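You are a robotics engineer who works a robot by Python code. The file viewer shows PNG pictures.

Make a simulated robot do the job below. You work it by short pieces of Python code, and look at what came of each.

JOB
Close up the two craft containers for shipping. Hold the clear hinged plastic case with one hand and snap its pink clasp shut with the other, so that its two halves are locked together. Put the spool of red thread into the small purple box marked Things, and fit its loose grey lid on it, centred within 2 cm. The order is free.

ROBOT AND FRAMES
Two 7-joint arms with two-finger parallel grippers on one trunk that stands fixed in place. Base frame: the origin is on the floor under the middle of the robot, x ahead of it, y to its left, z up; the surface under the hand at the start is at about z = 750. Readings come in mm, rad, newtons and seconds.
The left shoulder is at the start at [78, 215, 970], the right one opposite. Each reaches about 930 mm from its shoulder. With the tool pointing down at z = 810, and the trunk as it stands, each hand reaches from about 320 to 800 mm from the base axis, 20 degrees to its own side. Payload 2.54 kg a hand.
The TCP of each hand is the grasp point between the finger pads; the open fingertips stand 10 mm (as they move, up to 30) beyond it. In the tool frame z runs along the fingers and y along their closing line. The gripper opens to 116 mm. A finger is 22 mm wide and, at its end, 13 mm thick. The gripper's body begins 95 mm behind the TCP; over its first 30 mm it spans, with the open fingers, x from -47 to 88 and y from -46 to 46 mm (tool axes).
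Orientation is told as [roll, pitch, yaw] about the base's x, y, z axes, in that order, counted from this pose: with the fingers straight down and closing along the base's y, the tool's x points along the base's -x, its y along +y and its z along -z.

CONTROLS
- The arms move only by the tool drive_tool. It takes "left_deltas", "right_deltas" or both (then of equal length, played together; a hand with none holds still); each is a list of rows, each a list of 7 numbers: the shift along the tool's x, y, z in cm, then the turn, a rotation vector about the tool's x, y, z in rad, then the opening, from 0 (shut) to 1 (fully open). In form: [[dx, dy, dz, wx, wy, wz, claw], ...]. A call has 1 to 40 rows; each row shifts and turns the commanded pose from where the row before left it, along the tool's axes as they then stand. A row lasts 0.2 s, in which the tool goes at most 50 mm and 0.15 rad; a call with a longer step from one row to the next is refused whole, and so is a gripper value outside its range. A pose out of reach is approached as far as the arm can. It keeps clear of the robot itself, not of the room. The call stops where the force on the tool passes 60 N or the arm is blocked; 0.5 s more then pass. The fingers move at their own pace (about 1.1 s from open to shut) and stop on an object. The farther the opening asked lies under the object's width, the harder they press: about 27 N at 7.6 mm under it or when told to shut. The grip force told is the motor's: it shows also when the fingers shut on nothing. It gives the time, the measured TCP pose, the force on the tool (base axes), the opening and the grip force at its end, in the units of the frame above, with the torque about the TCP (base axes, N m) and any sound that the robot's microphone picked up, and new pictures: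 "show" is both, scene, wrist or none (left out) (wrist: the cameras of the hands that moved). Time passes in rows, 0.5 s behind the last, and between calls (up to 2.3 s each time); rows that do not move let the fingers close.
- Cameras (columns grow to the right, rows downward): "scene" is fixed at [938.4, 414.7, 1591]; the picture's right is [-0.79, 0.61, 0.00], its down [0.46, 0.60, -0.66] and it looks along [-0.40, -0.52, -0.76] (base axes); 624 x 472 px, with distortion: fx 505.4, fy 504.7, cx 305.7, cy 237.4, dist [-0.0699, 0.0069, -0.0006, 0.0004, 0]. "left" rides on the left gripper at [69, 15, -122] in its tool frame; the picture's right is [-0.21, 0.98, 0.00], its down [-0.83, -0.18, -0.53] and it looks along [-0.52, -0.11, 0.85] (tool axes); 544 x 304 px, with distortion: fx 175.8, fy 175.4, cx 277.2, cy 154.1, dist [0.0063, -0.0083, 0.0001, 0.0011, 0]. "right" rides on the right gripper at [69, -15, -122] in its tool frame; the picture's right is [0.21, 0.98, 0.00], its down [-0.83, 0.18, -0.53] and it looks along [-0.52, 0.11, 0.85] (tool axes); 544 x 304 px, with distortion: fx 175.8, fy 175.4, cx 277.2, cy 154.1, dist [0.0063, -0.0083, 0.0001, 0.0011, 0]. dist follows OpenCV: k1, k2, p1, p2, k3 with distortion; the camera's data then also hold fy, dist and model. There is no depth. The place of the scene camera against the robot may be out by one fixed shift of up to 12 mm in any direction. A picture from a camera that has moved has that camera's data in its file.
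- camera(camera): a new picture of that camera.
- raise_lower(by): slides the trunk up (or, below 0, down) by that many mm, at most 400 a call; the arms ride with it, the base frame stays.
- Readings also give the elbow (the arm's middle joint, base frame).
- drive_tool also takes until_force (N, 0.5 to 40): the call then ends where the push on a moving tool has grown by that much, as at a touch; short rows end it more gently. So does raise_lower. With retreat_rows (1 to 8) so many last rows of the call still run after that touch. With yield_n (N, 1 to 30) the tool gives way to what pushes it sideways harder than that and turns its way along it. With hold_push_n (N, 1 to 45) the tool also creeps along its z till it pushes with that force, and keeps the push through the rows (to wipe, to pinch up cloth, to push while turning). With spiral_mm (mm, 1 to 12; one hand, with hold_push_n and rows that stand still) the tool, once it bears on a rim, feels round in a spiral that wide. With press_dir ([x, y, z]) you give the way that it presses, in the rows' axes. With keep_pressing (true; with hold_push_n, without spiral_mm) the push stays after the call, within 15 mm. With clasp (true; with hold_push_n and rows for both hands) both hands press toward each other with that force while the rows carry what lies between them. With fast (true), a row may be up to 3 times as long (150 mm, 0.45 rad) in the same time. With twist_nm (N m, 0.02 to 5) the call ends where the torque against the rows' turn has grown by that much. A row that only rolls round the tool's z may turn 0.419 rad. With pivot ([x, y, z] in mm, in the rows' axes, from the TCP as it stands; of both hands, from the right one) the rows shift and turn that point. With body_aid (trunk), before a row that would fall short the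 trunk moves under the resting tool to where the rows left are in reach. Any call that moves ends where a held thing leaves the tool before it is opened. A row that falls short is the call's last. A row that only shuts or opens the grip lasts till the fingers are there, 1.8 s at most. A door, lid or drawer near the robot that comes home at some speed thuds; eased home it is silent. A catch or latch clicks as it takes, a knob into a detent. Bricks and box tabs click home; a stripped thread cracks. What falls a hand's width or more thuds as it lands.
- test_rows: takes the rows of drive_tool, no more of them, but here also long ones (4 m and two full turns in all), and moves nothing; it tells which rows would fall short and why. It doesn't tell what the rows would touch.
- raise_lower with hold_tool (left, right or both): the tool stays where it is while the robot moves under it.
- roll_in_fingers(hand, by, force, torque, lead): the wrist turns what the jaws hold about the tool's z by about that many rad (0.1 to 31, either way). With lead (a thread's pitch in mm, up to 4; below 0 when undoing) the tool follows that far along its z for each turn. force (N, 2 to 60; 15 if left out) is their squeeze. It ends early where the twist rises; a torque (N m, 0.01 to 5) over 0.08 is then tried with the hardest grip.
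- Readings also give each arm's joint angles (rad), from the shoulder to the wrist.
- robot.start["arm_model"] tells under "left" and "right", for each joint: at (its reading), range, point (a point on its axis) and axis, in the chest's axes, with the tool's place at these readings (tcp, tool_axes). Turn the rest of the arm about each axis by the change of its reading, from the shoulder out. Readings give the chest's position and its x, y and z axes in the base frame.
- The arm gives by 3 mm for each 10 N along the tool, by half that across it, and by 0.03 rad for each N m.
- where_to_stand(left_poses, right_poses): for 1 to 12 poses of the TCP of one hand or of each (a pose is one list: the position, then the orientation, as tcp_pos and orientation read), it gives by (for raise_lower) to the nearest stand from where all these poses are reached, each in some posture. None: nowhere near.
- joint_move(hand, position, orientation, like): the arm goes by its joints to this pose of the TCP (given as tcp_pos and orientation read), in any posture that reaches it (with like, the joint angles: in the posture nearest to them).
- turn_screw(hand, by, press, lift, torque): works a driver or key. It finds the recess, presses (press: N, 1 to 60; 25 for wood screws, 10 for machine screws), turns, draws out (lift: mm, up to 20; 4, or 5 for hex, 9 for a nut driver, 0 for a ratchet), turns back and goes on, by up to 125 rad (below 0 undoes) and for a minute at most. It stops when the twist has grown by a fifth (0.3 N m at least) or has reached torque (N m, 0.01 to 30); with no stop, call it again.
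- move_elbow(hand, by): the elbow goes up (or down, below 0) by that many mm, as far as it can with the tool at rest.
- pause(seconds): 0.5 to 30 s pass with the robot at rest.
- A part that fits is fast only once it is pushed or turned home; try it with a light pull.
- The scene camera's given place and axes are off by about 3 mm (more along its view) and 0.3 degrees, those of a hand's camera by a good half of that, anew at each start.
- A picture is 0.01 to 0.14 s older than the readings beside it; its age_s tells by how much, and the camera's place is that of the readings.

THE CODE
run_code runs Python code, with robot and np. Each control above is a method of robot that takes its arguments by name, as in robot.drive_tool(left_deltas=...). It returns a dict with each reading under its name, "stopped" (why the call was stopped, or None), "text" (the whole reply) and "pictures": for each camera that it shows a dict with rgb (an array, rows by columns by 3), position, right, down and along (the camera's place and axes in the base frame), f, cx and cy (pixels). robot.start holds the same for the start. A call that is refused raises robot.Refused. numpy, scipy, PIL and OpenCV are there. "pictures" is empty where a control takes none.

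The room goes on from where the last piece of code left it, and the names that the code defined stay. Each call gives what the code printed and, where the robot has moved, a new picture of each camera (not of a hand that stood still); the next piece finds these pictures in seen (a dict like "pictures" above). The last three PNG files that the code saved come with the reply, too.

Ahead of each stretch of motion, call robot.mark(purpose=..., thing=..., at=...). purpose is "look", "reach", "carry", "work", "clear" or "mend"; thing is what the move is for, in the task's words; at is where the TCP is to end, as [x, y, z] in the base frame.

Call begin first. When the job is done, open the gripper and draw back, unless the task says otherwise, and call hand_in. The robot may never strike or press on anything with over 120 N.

Request:
begin()

```text
The code runs in /workdir/runs/start0.
time: 0.0
left_tcp_pos: [332.0, 39.6, 1072.2]
left_orientation: [-0.001, -0.001, 0.003]
left_wrist_force: [-0.2, -0.2, -0.3]
left_moment: [0.01, -0.03, 0.03]
left_grip_width: 116.2
left_grasp_force: 0.0
left_joint angles: [2.155, 0.429, -1.161, 1.813, -0.829, 1.988, -1.475]
left_elbow: [344.3, 342.5, 1154.1]
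right_tcp_pos: [436.1, -376.9, 1060.0]
right_orientation: [-0.001, 0.0, -0.001]
right_wrist_force: [0.1, -0.2, 0.3]
right_moment: [0.0, -0.01, 0.05]
right_grip_width: 115.7
right_grasp_force: 0.0
right_joint angles: [-0.099, 2.304, 0.456, 1.6, 2.33, -1.789, 0.33]
right_elbow: [121.9, -470.0, 1208.4]
trunk travel left (down, up): [-207.0, 82.0]
chest position: [48.3, -0.1, 970.5]
chest axes: [[1.0, 0.0002, 0.0], [-0.0002, 1.0, 0.0], [0.0, 0.0, 1.0]]
at 0 s; pictures: scene, right, left
```

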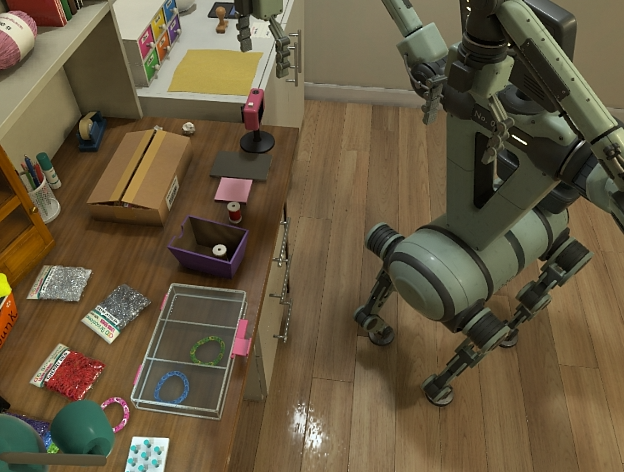

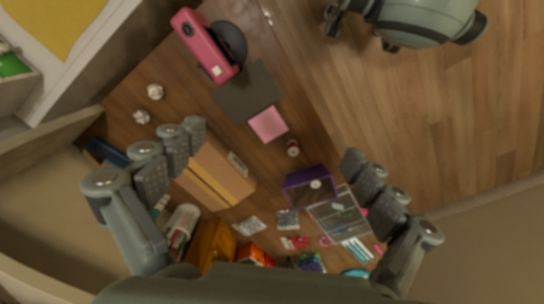

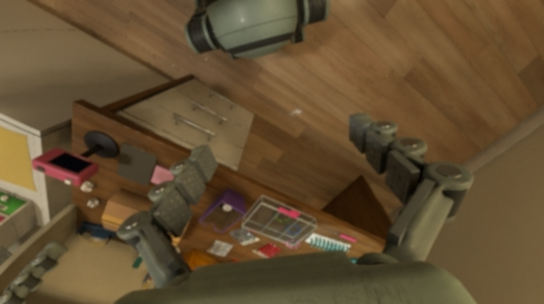

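```python
import cv2, json
from PIL import Image
print(robot.start.keys())
P=robot.start['pictures']
for k,v in P.items():
    print(k,{a:(b if a!='rgb' else b.shape) for a,b in v.items()})
def crop(pic,x0,y0,x1,y1,s,name):
    im=Image.fromarray(pic['rgb'][y0:y1,x0:x1]).resize(((x1-x0)*s,(y1-y0)*s),Image.BICUBIC); im.save(name)
crop(P['scene'],150,70,310,290,5,'a.png')
crop(P['scene'],110,260,290,440,6,'b.png')
crop(P['right'],150,0,400,280,4,'c.png')
print(robot.start['arm_model'])
```

```text
dict_keys(['stopped', 'text', 'time', 'left_tcp_pos', 'left_orientation', 'left_wrist_force', 'left_moment', 'left_grip_width', 'left_grasp_force', 'left_joint angles', 'left_elbow', 'right_tcp_pos', 'right_orientation', 'right_wrist_force', 'right_moment', 'right_grip_width', 'right_grasp_force', 'right_joint angles', 'right_elbow', 'trunk travel left (down, up)', 'chest position', 'chest axes', 'pictures', 'arm_model'])
scene {'position': array([ 938.4,  414.7, 1591. ]), 'right': array([-0.7911,  0.6117,  0.    ]), 'down': array([ 0.462 ,  0.5975, -0.6554]), 'along': array([-0.4009, -0.5185, -0.7553]), 'f': 505.4, 'cx': 305.7, 'cy': 237.4, 'fy': 504.7, 'dist': array([-0.0699,  0.0069, -0.0006,  0.0004,  0.    ]), 'model': 'radial', 'age_s': 0.091, 'rgb': (472, 624, 3)}
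right {'position': array([ 365.9, -392.7, 1182.6]), 'right': array([-2.140e-01,  9.768e-01,  5.000e-04]), 'down': array([0.8259, 0.1807, 0.5341]), 'along': array([ 0.5217,  0.1147, -0.8455]), 'f': 175.8, 'cx': 277.2, 'cy': 154.1, 'fy': 175.4, 'dist': array([ 0.0063, -0.0083,  0.0001,  0.0011,  0.    ]), 'model': 'radial', 'age_s': 0.05, 'rgb': (304, 544, 3)}
left {'position': array([ 262.5,   54.5, 1195.1]), 'right': array([ 0.2135,  0.977 , -0.0027]), 'down': array([ 0.826 , -0.179 ,  0.5344]), 'along': array([ 0.5217, -0.1163, -0.8452]), 'f': 175.8, 'cx': 277.2, 'cy': 154.1, 'fy': 175.4, 'dist': array([ 0.0063, -0.0083,  0.0001,  0.0011,  0.    ]), 'model': 'radial', 'age_s': 0.022, 'rgb': (304, 544, 3)}
{'left': {'at': [2.15566, 0.42918, -1.16152, 1.81322, -0.82955, 1.98723, -1.47515], 'range': [[-1.15192, 2.96706], [-0.40143, 2.56563], [-2.56563, 2.56563], [0.03491, 2.51327], [-2.86234, 2.86234], [-2.00713, 2.00713], [-3.00197, 3.00197]], 'point': [[30.0, 150.6, 0.0], [30.0, 215.0, 0.0], [109.6, 258.7, 52.7], [297.3, 344.0, 186.5], [303.1, 249.1, 243.1], [283.2, 38.8, 337.0], [283.2, 38.7, 282.0]], 'axis': [[0.0, -1.0, 0.0], [-0.552, 0.0, 0.8338], [-0.7582, -0.4162, -0.502], [0.6445, -0.3619, -0.6735], [0.0863, 0.9097, -0.4062], [0.9956, -0.0941, 0.0008], [-0.0006, 0.0018, 1.0]], 'slides': [False, False, False, False, False, False, False], 'tcp': [283.3, 38.3, 102.0], 'tool_axes': [[-1.0, -0.0015, -0.0006], [-0.0015, 1.0, -0.0018], [0.0006, -0.0018, -1.0]]}, 'right': {'at': [-0.09879, 2.30331, 0.45483, 1.60012, 2.32984, -1.78861, 0.32987], 'range': [[-1.15192, 2.96706], [-0.40143, 2.56563], [-2.56563, 2.56563], [0.03491, 2.51327], [-2.86234, 2.86234], [-2.00713, 2.00713], [-3.00197, 3.00197]], 'point': [[30.0, -150.6, 0.0], [30.0, -215.0, 0.0], [36.9, -293.1, 69.9],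 [71.6, -469.4, 237.6], [174.0, -449.7, 274.7], [387.6, -376.8, 324.8], [387.6, -376.8, 269.8]], 'axis': [[0.0, -1.0, 0.0], [-0.9951, 0.0, 0.0987], [0.066, -0.7435, 0.6654], [-0.3713, 0.6007, 0.708], [0.9238, 0.3154, 0.2168], [0.3231, -0.9464, 0.0003], [0.0007, 0.0, -1.0]], 'slides': [False, False, False, False, False, False, False], 'tcp': [387.8, -376.8, 89.8], 'tool_axes': [[-1.0, 0.0009, -0.0007], [0.0009, 1.0, 0.0], [0.0007, 0.0, -1.0]]}}
at 0 s; pictures: a.png, b.png, c.png
```

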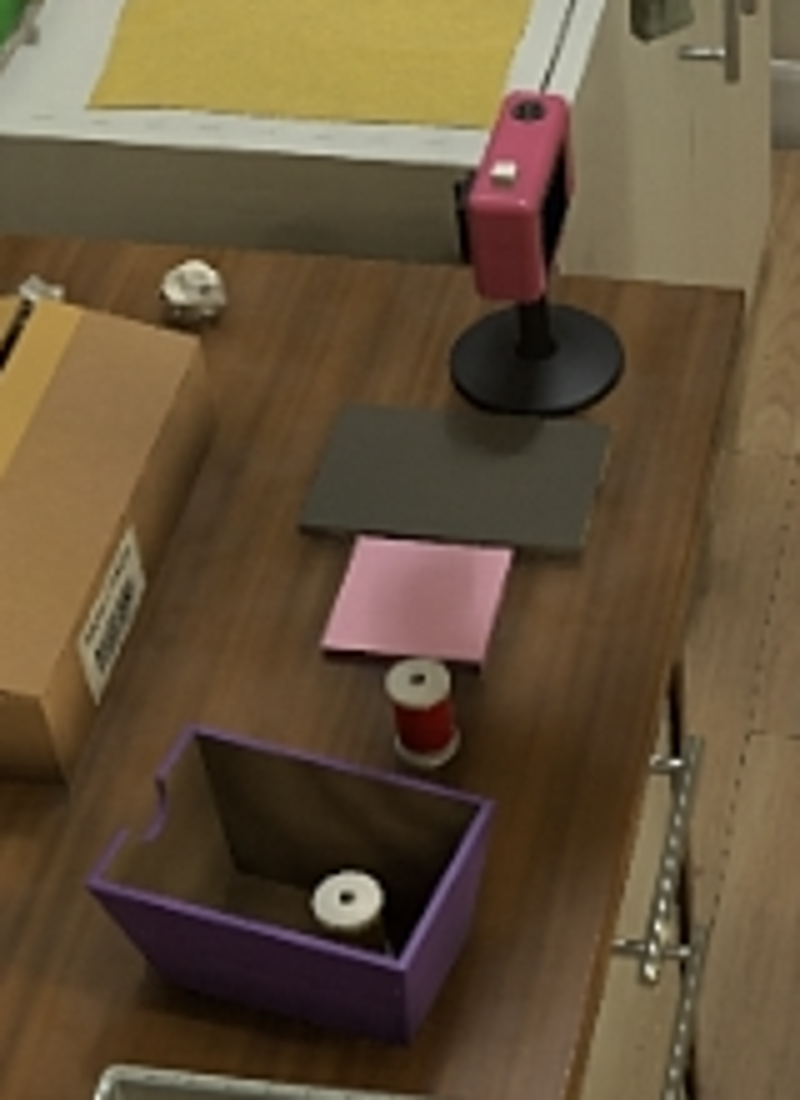

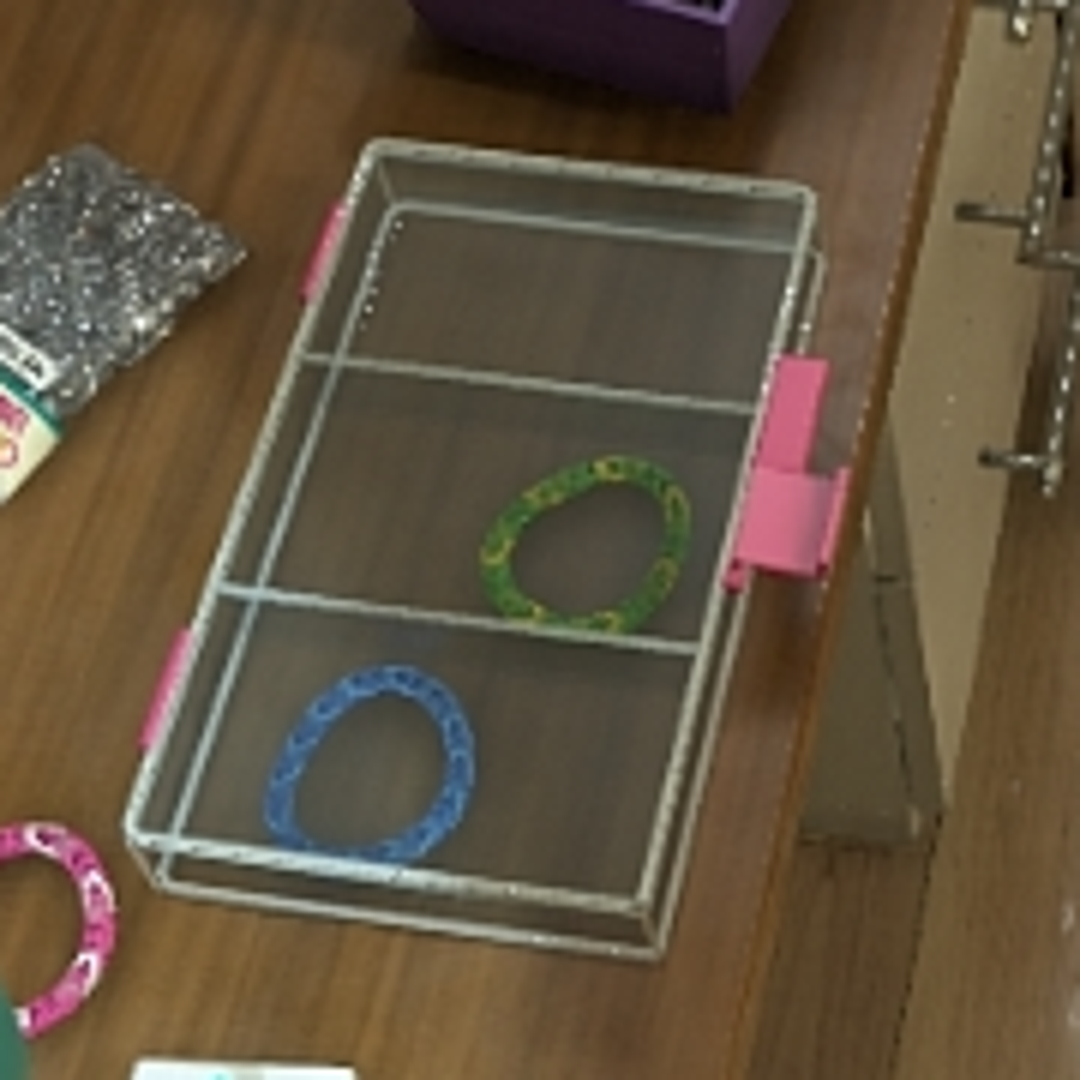

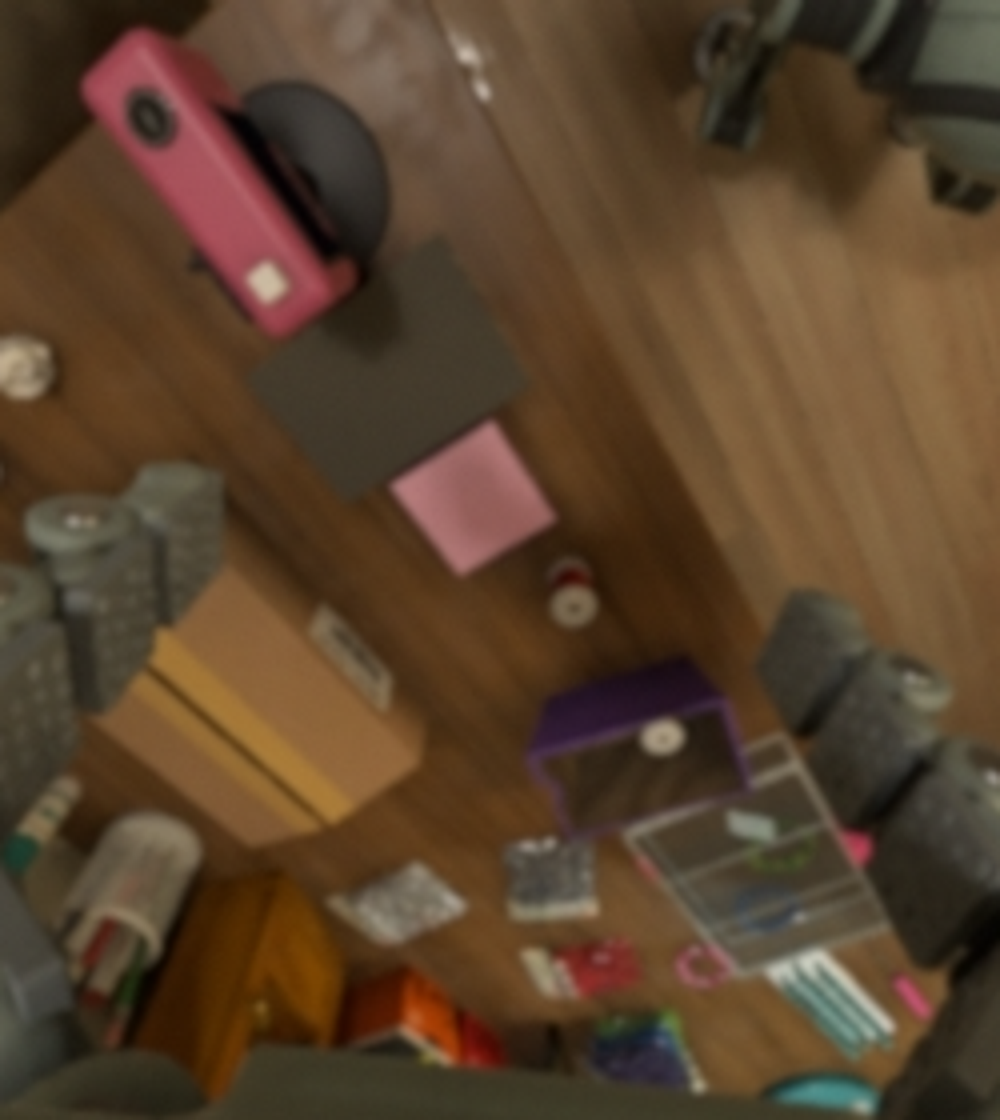

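```python
from scipy.spatial.transform import Rotation as Rot
np.set_printoptions(precision=3,suppress=True,linewidth=160)
def ray(pic,u,v):
    K=np.array([[pic['f'],0,pic['cx']],[0,pic['fy'],pic['cy']],[0,0,1]])
    p=cv2.undistortPoints(np.array([[[u,v]]],float),K,np.array(pic['dist'],float))[0,0]
    d=p[0]*np.array(pic['right'])+p[1]*np.array(pic['down'])+np.array(pic['along'])
    return np.array(pic['position'],float),d/np.linalg.norm(d)
def onz(pic,u,v,z):
    o,d=ray(pic,u,v); return o+d*(z-o[2])/d[2]
def proj(pic,X):
    X=np.atleast_2d(np.array(X,float))-pic['position']
    c=X@np.array([pic['right'],pic['down'],pic['along']]).T
    K=np.array([[pic['f'],0,pic['cx']],[0,pic['fy'],pic['cy']],[0,0,1]])
    return cv2.projectPoints(c,np.zeros(3),np.zeros(3),K,np.array(pic['dist'],float))[0][:,0]
def tri(*obs):
    A=np.zeros((3,3));b=np.zeros(3);R=[]
    for pic,u,v in obs:
        o,d=ray(pic,u,v);M=np.eye(3)-np.outer(d,d);A+=M;b+=M@o;R.append((o,M))
    X=np.linalg.solve(A,b);return X,[round(float(np.linalg.norm(M@(X-o))),1) for o,M in R]
def avg(cam,n=8):
    ims=[robot.camera(camera=cam)['pictures'][cam] for i in range(n)]
    p=dict(ims[-1]);p['rgb']=np.mean([i['rgb'] for i in ims],0).round().astype(np.uint8);return p
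S0=avg('scene');R0=avg('right');L0=avg('left')
def uc(x0,y0,s):
    return lambda u,v:(x0+(u+.5)/s-.5,y0+(v+.5)/s-.5)
A=uc(150,70,5);B=uc(110,260,6);C=uc(150,0,4)
pairs={'lid1':(A(345,402),None),'lid2':(A(612,424),C(443,236)),'lid3':(A(581,546),C(528,382)),'lid4':(A(300,523),C(350,502)),
'pink1':(A(358,537),C(390,486)),'pink2':(A(514,550),C(494,420)),'pink3':(A(480,660),C(557,518)),'pink4':(A(322,646),C(462,577)),
'spool':(A(418,680),C(574,606)),'spool2':(A(347,898),C(662,737)),
'box1':(A(192,727),C(530,752)),'box2':(A(493,802),C(726,699)),'box3':(A(404,968),C(752,788)),'box4':(A(88,884),C(570,838)),
'case1':(B(372,143),C(626,832)),'case2':(B(812,188),C(790,762)),'case4':(B(128,835),C(738,975))}
for k,(a,c) in pairs.items():
    if c: print(k,*tri((S0,*a),(R0,*c)))
crop(S0,215,300,270,375,14,'a.png')
crop(L0,180,160,340,270,7,'b.png')
crop(S0,195,135,290,230,11,'c.png')
```

```text
lid2 [ 399.734 -420.825  768.882] [0.1, 0.1]
lid3 [ 462.306 -360.073  765.   ] [1.1, 1.1]
lid4 [ 560.387 -454.971  766.026] [1.0, 1.0]
pink1 [ 543.544 -430.738  765.388] [0.1, 0.1]
pink2 [ 488.992 -375.682  765.884] [0.2, 0.2]
pink3 [ 542.714 -323.272  765.412] [0.3, 0.3]
pink4 [ 596.963 -374.953  767.251] [0.3, 0.3]
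spool [ 586.422 -302.213  796.499] [0.1, 0.1]
spool2 [ 677.84  -211.87   799.544] [0.5, 0.5]
box1 [ 689.106 -308.677  826.785] [0.8, 0.8]
box2 [ 614.264 -196.051  828.757] [0.7, 0.7]
box3 [ 687.674 -147.055  826.531] [0.6, 0.6]
box4 [ 764.869 -259.271  827.255] [0.5, 0.5]
case1 [ 793.072 -202.123  788.146] [0.5, 0.5]
case2 [ 689.874 -101.896  787.186] [1.9, 1.9]
case4 [962.428 -33.889 788.448] [1.9, 1.9]
at 0 s; pictures: a.png, b.png, c.png
```

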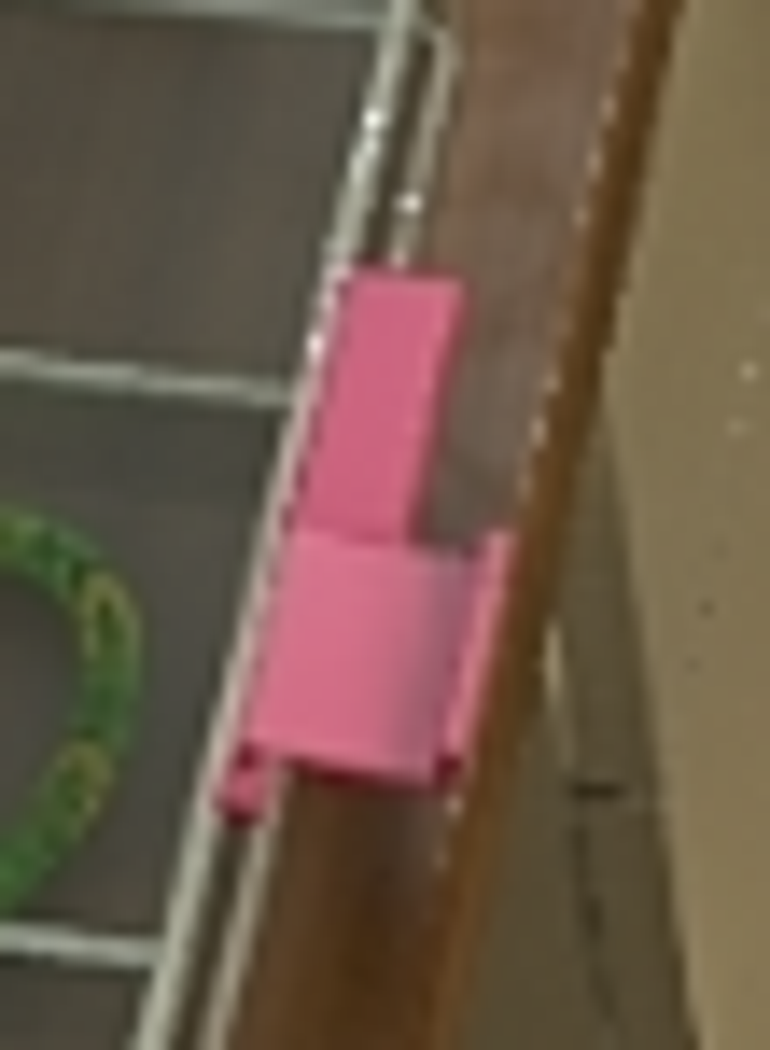

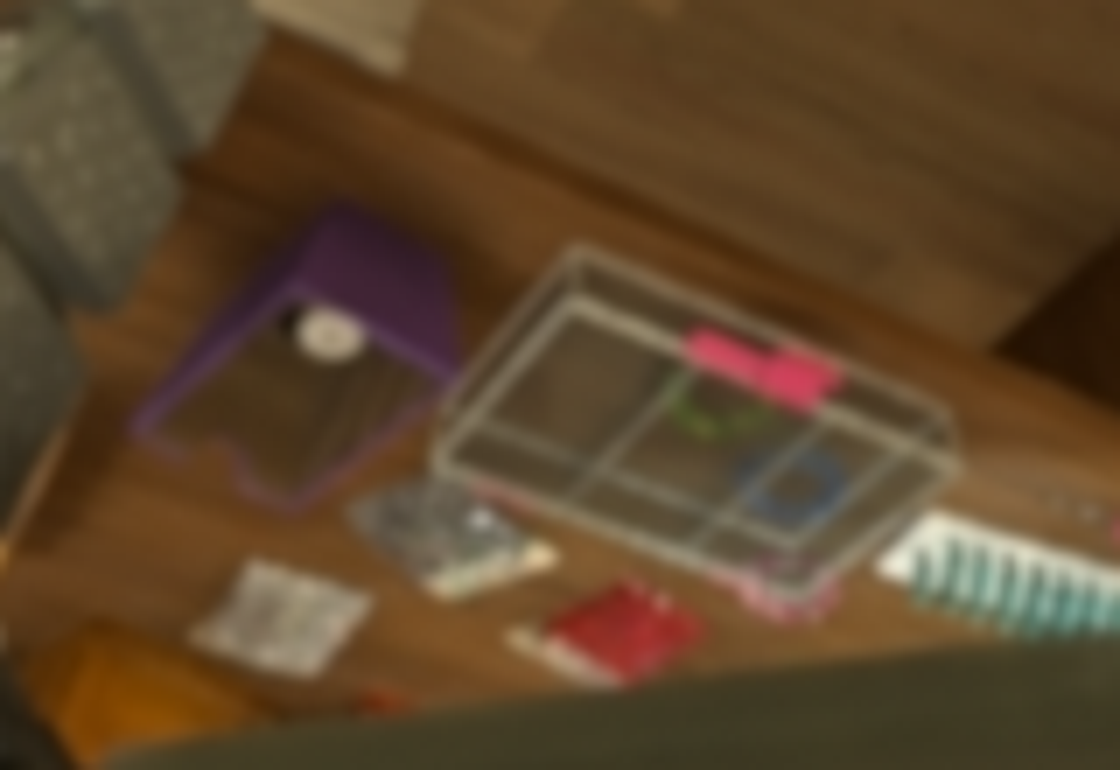

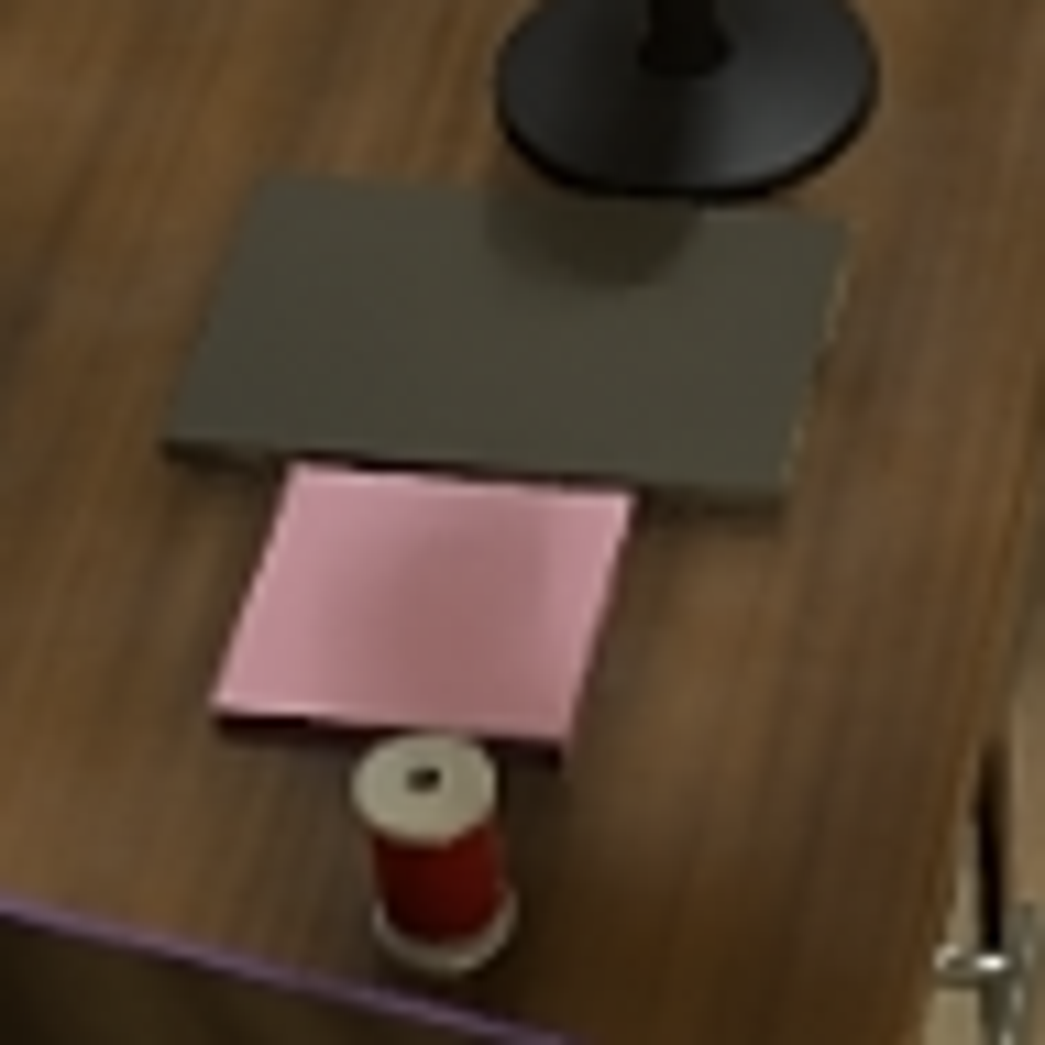

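```python
D=uc(180,160,7);E=uc(215,300,14);F=uc(195,135,11)
t3={'spool2':(A(347,898),C(662,737),D(329,333)),
'box1':(A(192,727),C(530,752),D(130,428)),'box2':(A(493,802),C(726,699),D(303,276)),'box4':(A(88,884),C(570,838),D(290,515)),
'case1':(B(372,143),C(626,832),D(438,462)),'case2':(B(812,188),C(790,762),D(572,300)),'case4':(B(128,835),C(738,975),D(795,605)),'case3':(B(645,908),None,D(958,465)),
'case2b':(B(822,255),C(780,735),D(580,247)),'case3b':(B(660,955),None,D(940,407)),
'tabA':(E(463,280),None,D(700,330)),'flapA':(E(515,532),None,D(780,352)),'flapB':(E(462,760),None,D(842,375))}
for k,(a,c,d) in t3.items():
    o=[(S0,*a),(L0,*d)]
    print(k,*tri(*o), *( (tri((R0,*c),(L0,*d))+tri(*o,(R0,*c))) if c else ()))
U=np.array([1,1,0])/2**.5;W=np.array([1,-1,0])/2**.5;Z=np.array([0,0,1.])
def topview(pic,z,u0,u1,w0,w1,s,name,grid=50):
    us=np.arange(u1,u0,-1/s);ws=np.arange(w1,w0,-1/s)
    uu,ww=np.meshgrid(us,ws)
    X=uu[...,None]*U+ww[...,None]*W+z*Z
    p=proj(pic,X.reshape(-1,3)).reshape(*uu.shape,2).astype(np.float32)
    im=cv2.remap(pic['rgb'],p[...,0],p[...,1],cv2.INTER_CUBIC)
    for g in range(int(np.ceil(u0/grid)*grid),u1,grid):
        x=int((u1-g)*s);cv2.line(im,(x,0),(x,8),(255,255,0));cv2.putText(im,str(g),(x+2,20),0,.4,(255,255,0))
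        for h in range(int(np.ceil(w0/grid)*grid),w1,grid):
            y=int((w1-h)*s);cv2.drawMarker(im,(x,y),(0,255,255),0,5);cv2.putText(im,str(h),(2,y),0,.4,(255,255,0))
    Image.fromarray(im).save(name)
topview(S0,765,-150,850,480,1100,1.3,'a.png')
topview(R0,765,-150,850,480,1100,1.3,'b.png')
crop(S0,0,236,312,472,4,'c.png')
```

```text
spool2 [ 677.068 -210.732  797.527] [1.8, 1.8] [ 680.3   -210.635  795.044] [1.3, 1.3] [ 677.882 -211.069  797.83 ] [1.5, 2.4, 1.6]
box1 [ 689.737 -307.558  825.952] [2.0, 2.0] [ 691.363 -307.387  823.251] [0.1, 0.1] [ 689.676 -307.805  825.635] [2.1, 2.0, 0.3]
box2 [ 613.239 -192.597  825.865] [4.1, 4.1] [ 619.034 -192.323  819.638] [1.9, 1.9] [ 614.673 -193.734  825.51 ] [3.6, 4.9, 2.5]
box4 [ 764.97  -256.368  828.325] [1.0, 1.0] [ 769.19  -258.322  824.257] [0.2, 0.2] [ 765.663 -258.104  826.983] [1.2, 1.8, 1.3]
case1 [ 793.563 -198.065  788.847] [3.2, 3.2] [ 799.793 -198.678  781.707] [0.2, 0.2] [ 794.23  -199.802  787.04 ] [3.0, 3.8, 1.4]
case2 [689.045 -96.13  789.086] [2.7, 2.7] [698.024 -97.043 779.039] [0.2, 0.2] [690.982 -98.91  786.113] [3.1, 4.2, 3.4]
case4 [961.277 -32.635 788.548] [0.4, 0.4] [966.153 -33.451 786.7  ] [0.7, 0.7] [962.504 -33.581 788.282] [1.7, 0.5, 2.1]
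case3 [856.29   71.984 785.141] [0.8, 0.8]
case2b [690.112 -94.87  753.538] [2.3, 2.3] [696.79  -94.812 746.995] [1.3, 1.3] [691.78  -96.307 752.498] [2.2, 3.4, 2.8]
case3b [856.501  69.566 747.428] [0.1, 0.1]
tabA [720.591 -40.011 789.797] [1.7, 1.7]
flapA [737.5    -3.265 794.614] [0.5, 0.5]
flapB [760.647  21.881 795.323] [2.3, 2.3]
at 0 s; pictures: a.png, b.png, c.png
```

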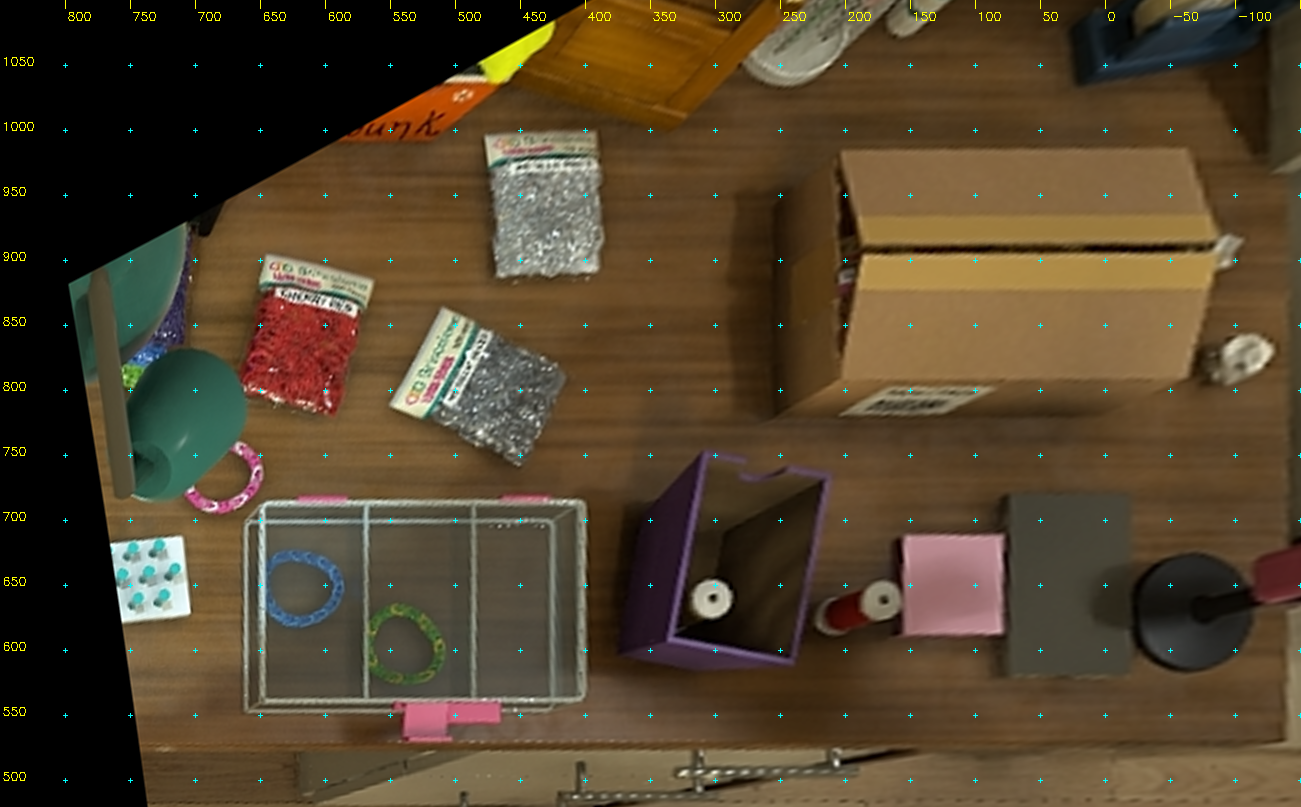

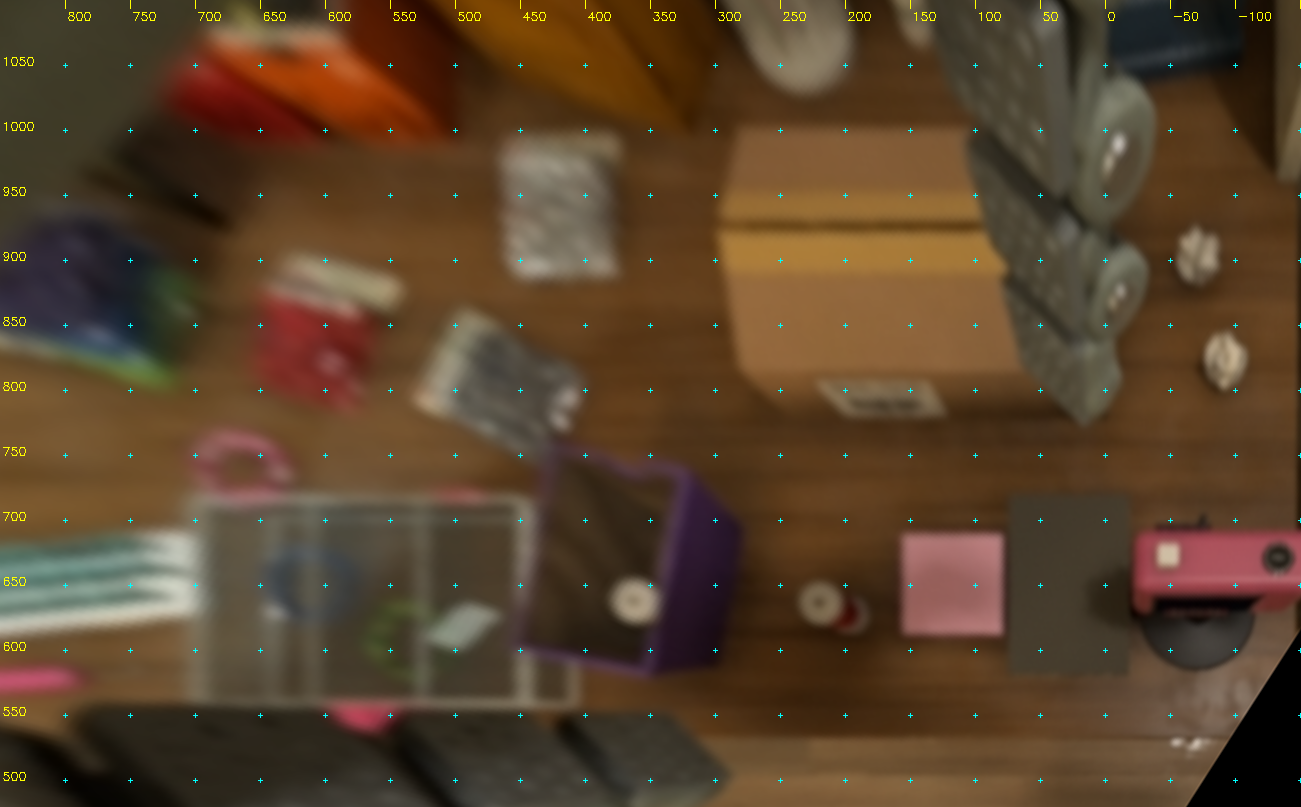

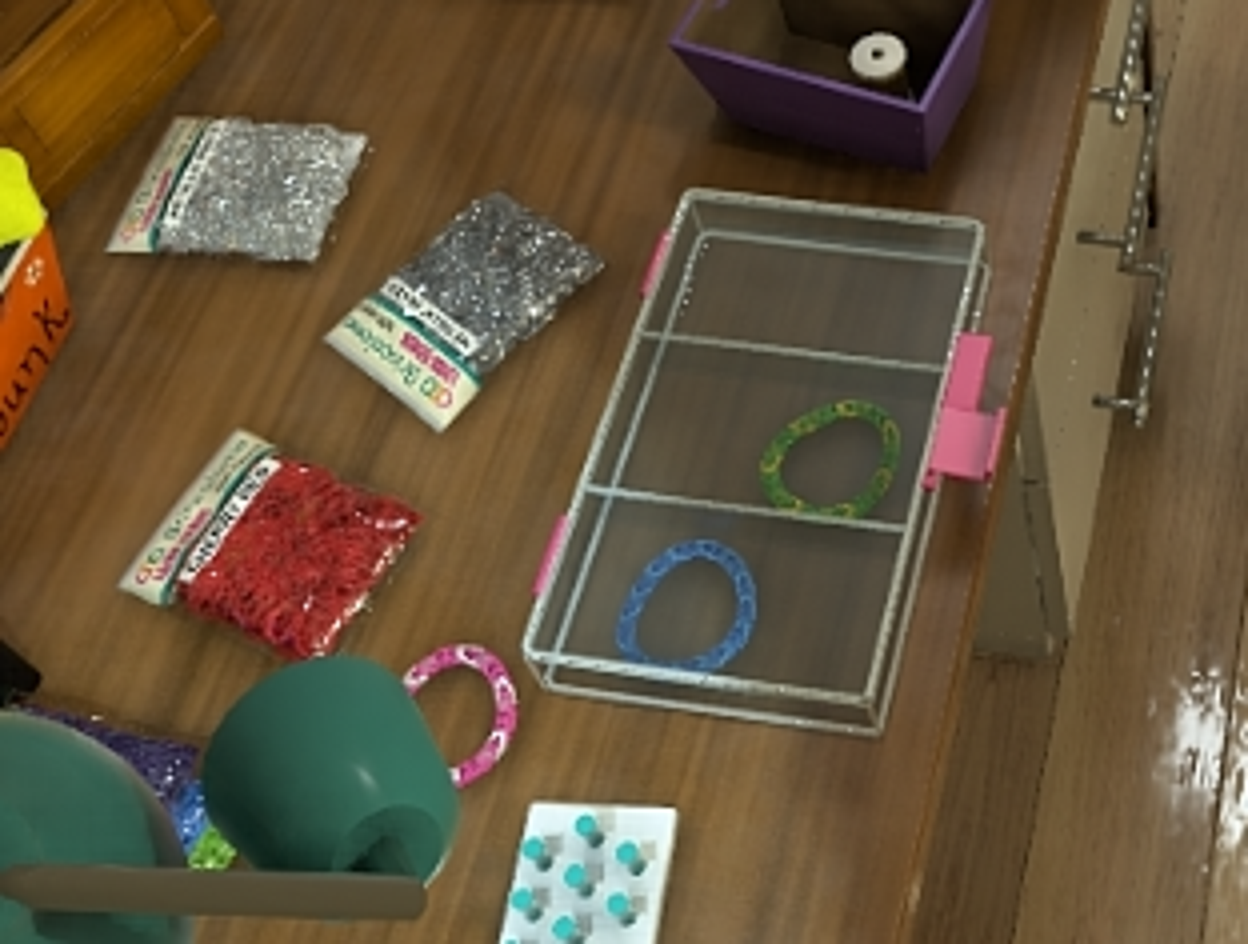

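```python
def uw(X): X=np.array(X,float); return np.array([X@U,X@W,X[2]])
def xyz(u,w,z): return u*U+w*W+z*Z
for k,(a,c) in {'btn':(A(503,170),C(266,283)),'dial':(A(527,110),C(150,117)),'camc1':(A(470,197),C(278,338)),'camc2':(A(533,203),C(335,290))}.items():
    X,e=tri((S0,*a),(R0,*c));print(k,uw(X),e)
for k,(a,c) in pairs.items():
    if c: print(k,uw(tri((S0,*a),(R0,*c))[0]))
print('boxbottom',[uw(onz(S0,*A(*p),752)) for p in [(165,985),(408,1045),(478,905),(238,870)]])
print('boxbottom R',[uw(onz(R0,*C(*p),752)) for p in [(547,700),(688,657)]])
print('spool base',uw(onz(S0,*F(446,925),755)),uw(onz(S0,*F(355,785),796)),uw(onz(S0,*F(497,785),796)))
crop(S0,400,20,540,180,7,'a.png')
crop(S0,220,0,310,160,7,'b.png')
crop(L0,0,0,544,304,2,'c.png')
```

```text
btn [-38.821 630.073 899.287] [0.2, 0.2]
dial [-97.991 629.995 894.041] [0.9, 0.9]
camc1 [-22.255 642.203 894.109] [1.0, 1.0]
camc2 [-23.431 612.563 892.612] [0.7, 0.7]
lid2 [-14.913 580.223 768.882]
lid3 [ 72.289 581.51  765.   ]
lid4 [ 74.54  717.967 766.026]
pink1 [ 79.766 688.921 765.388]
pink2 [ 80.122 611.417 765.884]
pink3 [155.169 612.345 765.412]
pink4 [156.985 687.248 767.251]
spool [200.966 628.36  796.499]
spool2 [329.491 629.12  799.544]
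box1 [269.004 705.54  826.785]
box2 [295.721 572.979 828.757]
box3 [382.275 590.243 826.531]
box4 [357.512 724.176 827.255]
case1 [417.864 703.709 788.146]
case2 [415.763 559.865 787.186]
case4 [656.577 704.503 788.448]
boxbottom [array([348.235, 709.057, 752.   ]), array([365.53 , 600.427, 752.   ]), array([288.506, 587.031, 752.   ]), array([282.497, 695.265, 752.   ])]
boxbottom R [array([289.791, 699.88 , 752.   ]), array([311.407, 589.56 , 752.   ])]
spool base [201.601 628.264 755.   ] [203.224 642.187 796.   ] [199.645 613.842 796.   ]
at 0 s; pictures: a.png, b.png, c.png
```

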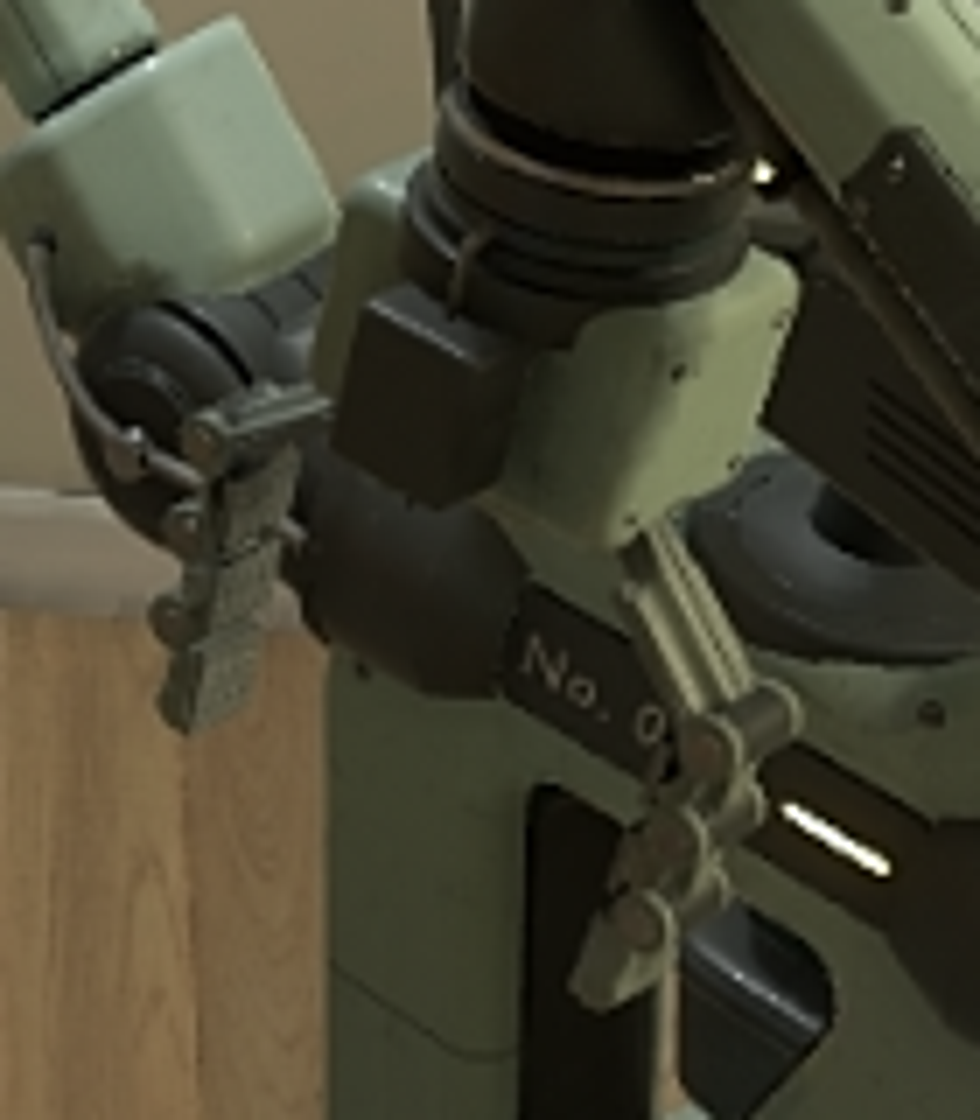

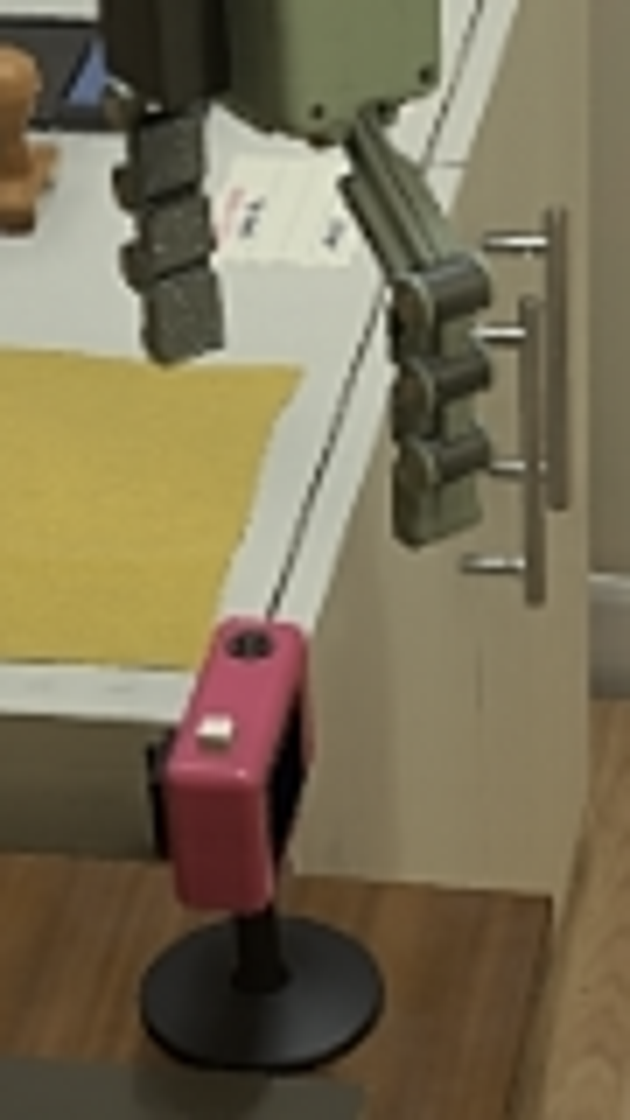

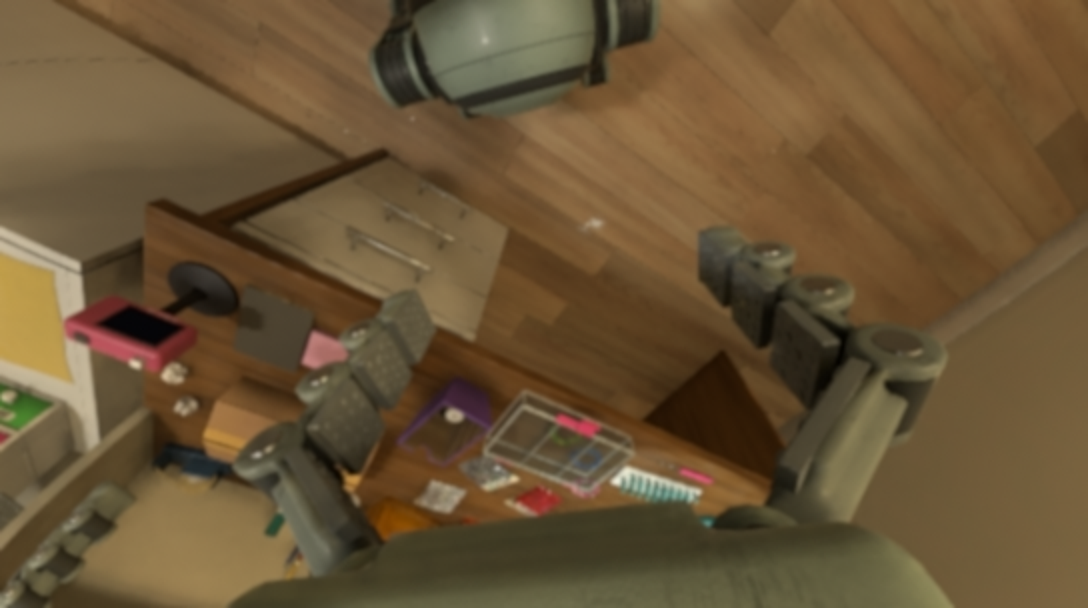

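```python
from scipy.spatial.transform import Slerp
from scipy.interpolate import PchipInterpolator
RD=np.diag([-1.,1,-1])
def Rof(o): return Rot.from_euler('xyz',o).as_matrix()@RD
def oof(R): return Rot.from_matrix(R@RD).as_euler('xyz')
def Ryt(yaw,tilt=0,roll=0): return Rof(np.radians([roll,-tilt,yaw]))
last=robot.start
def pose(h,r=None):
    r=r or last; return np.array(r[h+'_tcp_pos'],float),Rof(r[h+'_orientation'])
grip={'left':1.,'right':1.}
def plan(h,wps,v=40,om=0.13,n=None,start=None,ease=True):
    p0,R0_=start or pose(h)
    ps=[p0]+[np.array(w[0],float) for w in wps];Rs=[R0_]+[w[1] for w in wps];gs=[grip[h]]+[w[2] for w in wps]
    c=[max(np.linalg.norm(ps[i+1]-ps[i])/v,Rot.from_matrix(Rs[i].T@Rs[i+1]).magnitude()/om,.05) for i in range(len(wps))]
    t=np.r_[0,np.cumsum(c)];fp=PchipInterpolator(t,np.array([uw(p) for p in ps]));fr=Slerp(t,Rot.from_matrix(Rs))
    N=n or max(2,int(np.ceil(t[-1]*(1.3 if ease else 1))))
    while True:
        s=np.linspace(0,1,N+1)
        if ease: s=.45*s+.55*(3*s*s-2*s**3)
        tt=np.clip(s*t[-1],0,t[-1]);Pp=[xyz(*q) for q in fp(tt)];RR=fr(tt).as_matrix();G=np.interp(tt,t,gs)
        rows=[[*(RR[i].T@(Pp[i+1]-Pp[i])/10),*Rot.from_matrix(RR[i].T@RR[i+1]).as_rotvec(),G[i+1]] for i in range(N)]
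        a=np.array(rows)
        if n or (np.linalg.norm(a[:,:3],axis=1).max()<4.95 and np.linalg.norm(a[:,3:6],axis=1).max()<.148): return a.tolist()
        N+=1
def rep(r,hs=('left','right')):
    print('t',r['time'],'stopped:',r['stopped'],'chest',r.get('chest position'))
    for h in hs: print(h,'uwz',uw(r[h+'_tcp_pos']).round(1),'rpy',np.degrees(r[h+'_orientation']).round(1),'F(uwz)',uw(r[h+'_wrist_force']).round(1),'M',r[h+'_moment'],'w',r[h+'_grip_width'],'gf',r[h+'_grasp_force'],'elbow',r[h+'_elbow'])
    for l in r['text'].split('\n'):
        if not l.startswith(('left_','right_','time','chest','trunk')): print('  >',l)
def drive(left=None,right=None,**kw):
    global last
    a={}
    if left is not None: a['left_deltas']=left;grip['left']=left[-1][6]
    if right is not None: a['right_deltas']=right;grip['right']=right[-1][6]
    last=robot.drive_tool(**a,**kw);rep(last,[h for h,x in (('left',left),('right',right)) if x is not None]);return last
Rb=Ryt(-56)
hov=xyz(201,628.5,865)
rows=plan('right',[(xyz(180,622,930),Ryt(-47),.55),(hov,Rb,.45)])
print(len(rows),robot.test_rows(right_deltas=rows)['text'])
chk=plan('right',[(hov,Rb,.45),(xyz(201,628,810),Rb,.45),(xyz(230,640,910),Rb,.45),(xyz(322,672,910),Rb,.45),(xyz(322,672,812),Rb,.45)],n=40)
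print(robot.test_rows(right_deltas=chk)['text'])
robot.mark(purpose='reach',thing='spool of red thread',at=xyz(201,628.5,808).tolist())
drive(right=rows)
R1=avg('right');S1=avg('scene')
crop(R1,0,0,544,304,3,'a.png');crop(S1,170,90,310,290,6,'b.png')
```

```text
11 every row is in reach
right hand would fall short: row 30, 31, 32 (row 30: joint 1, 2 at its end (1 is at the shoulder); short by 16.0 mm and 0.0 rad; another posture of the arm reaches the last pose; with body_aid the robot looks for a place from which the rows are in reach)
t 2.6 stopped: None chest [48.2, -0.2, 970.3]
right uwz [201.4 627.8 865.6] rpy [  0.1  -0.1 -56. ] F(uwz) [-0.1 -0.1  0. ] M [0.03, -0.01, 0.0] w 52.6 gf 0.0 elbow [276.1, -435.3, 1160.5]
  > right joints allow a turn about the tool's z of: [1.571, -4.538]
at 3 s; pictures: scene, right, a.png, b.png
```

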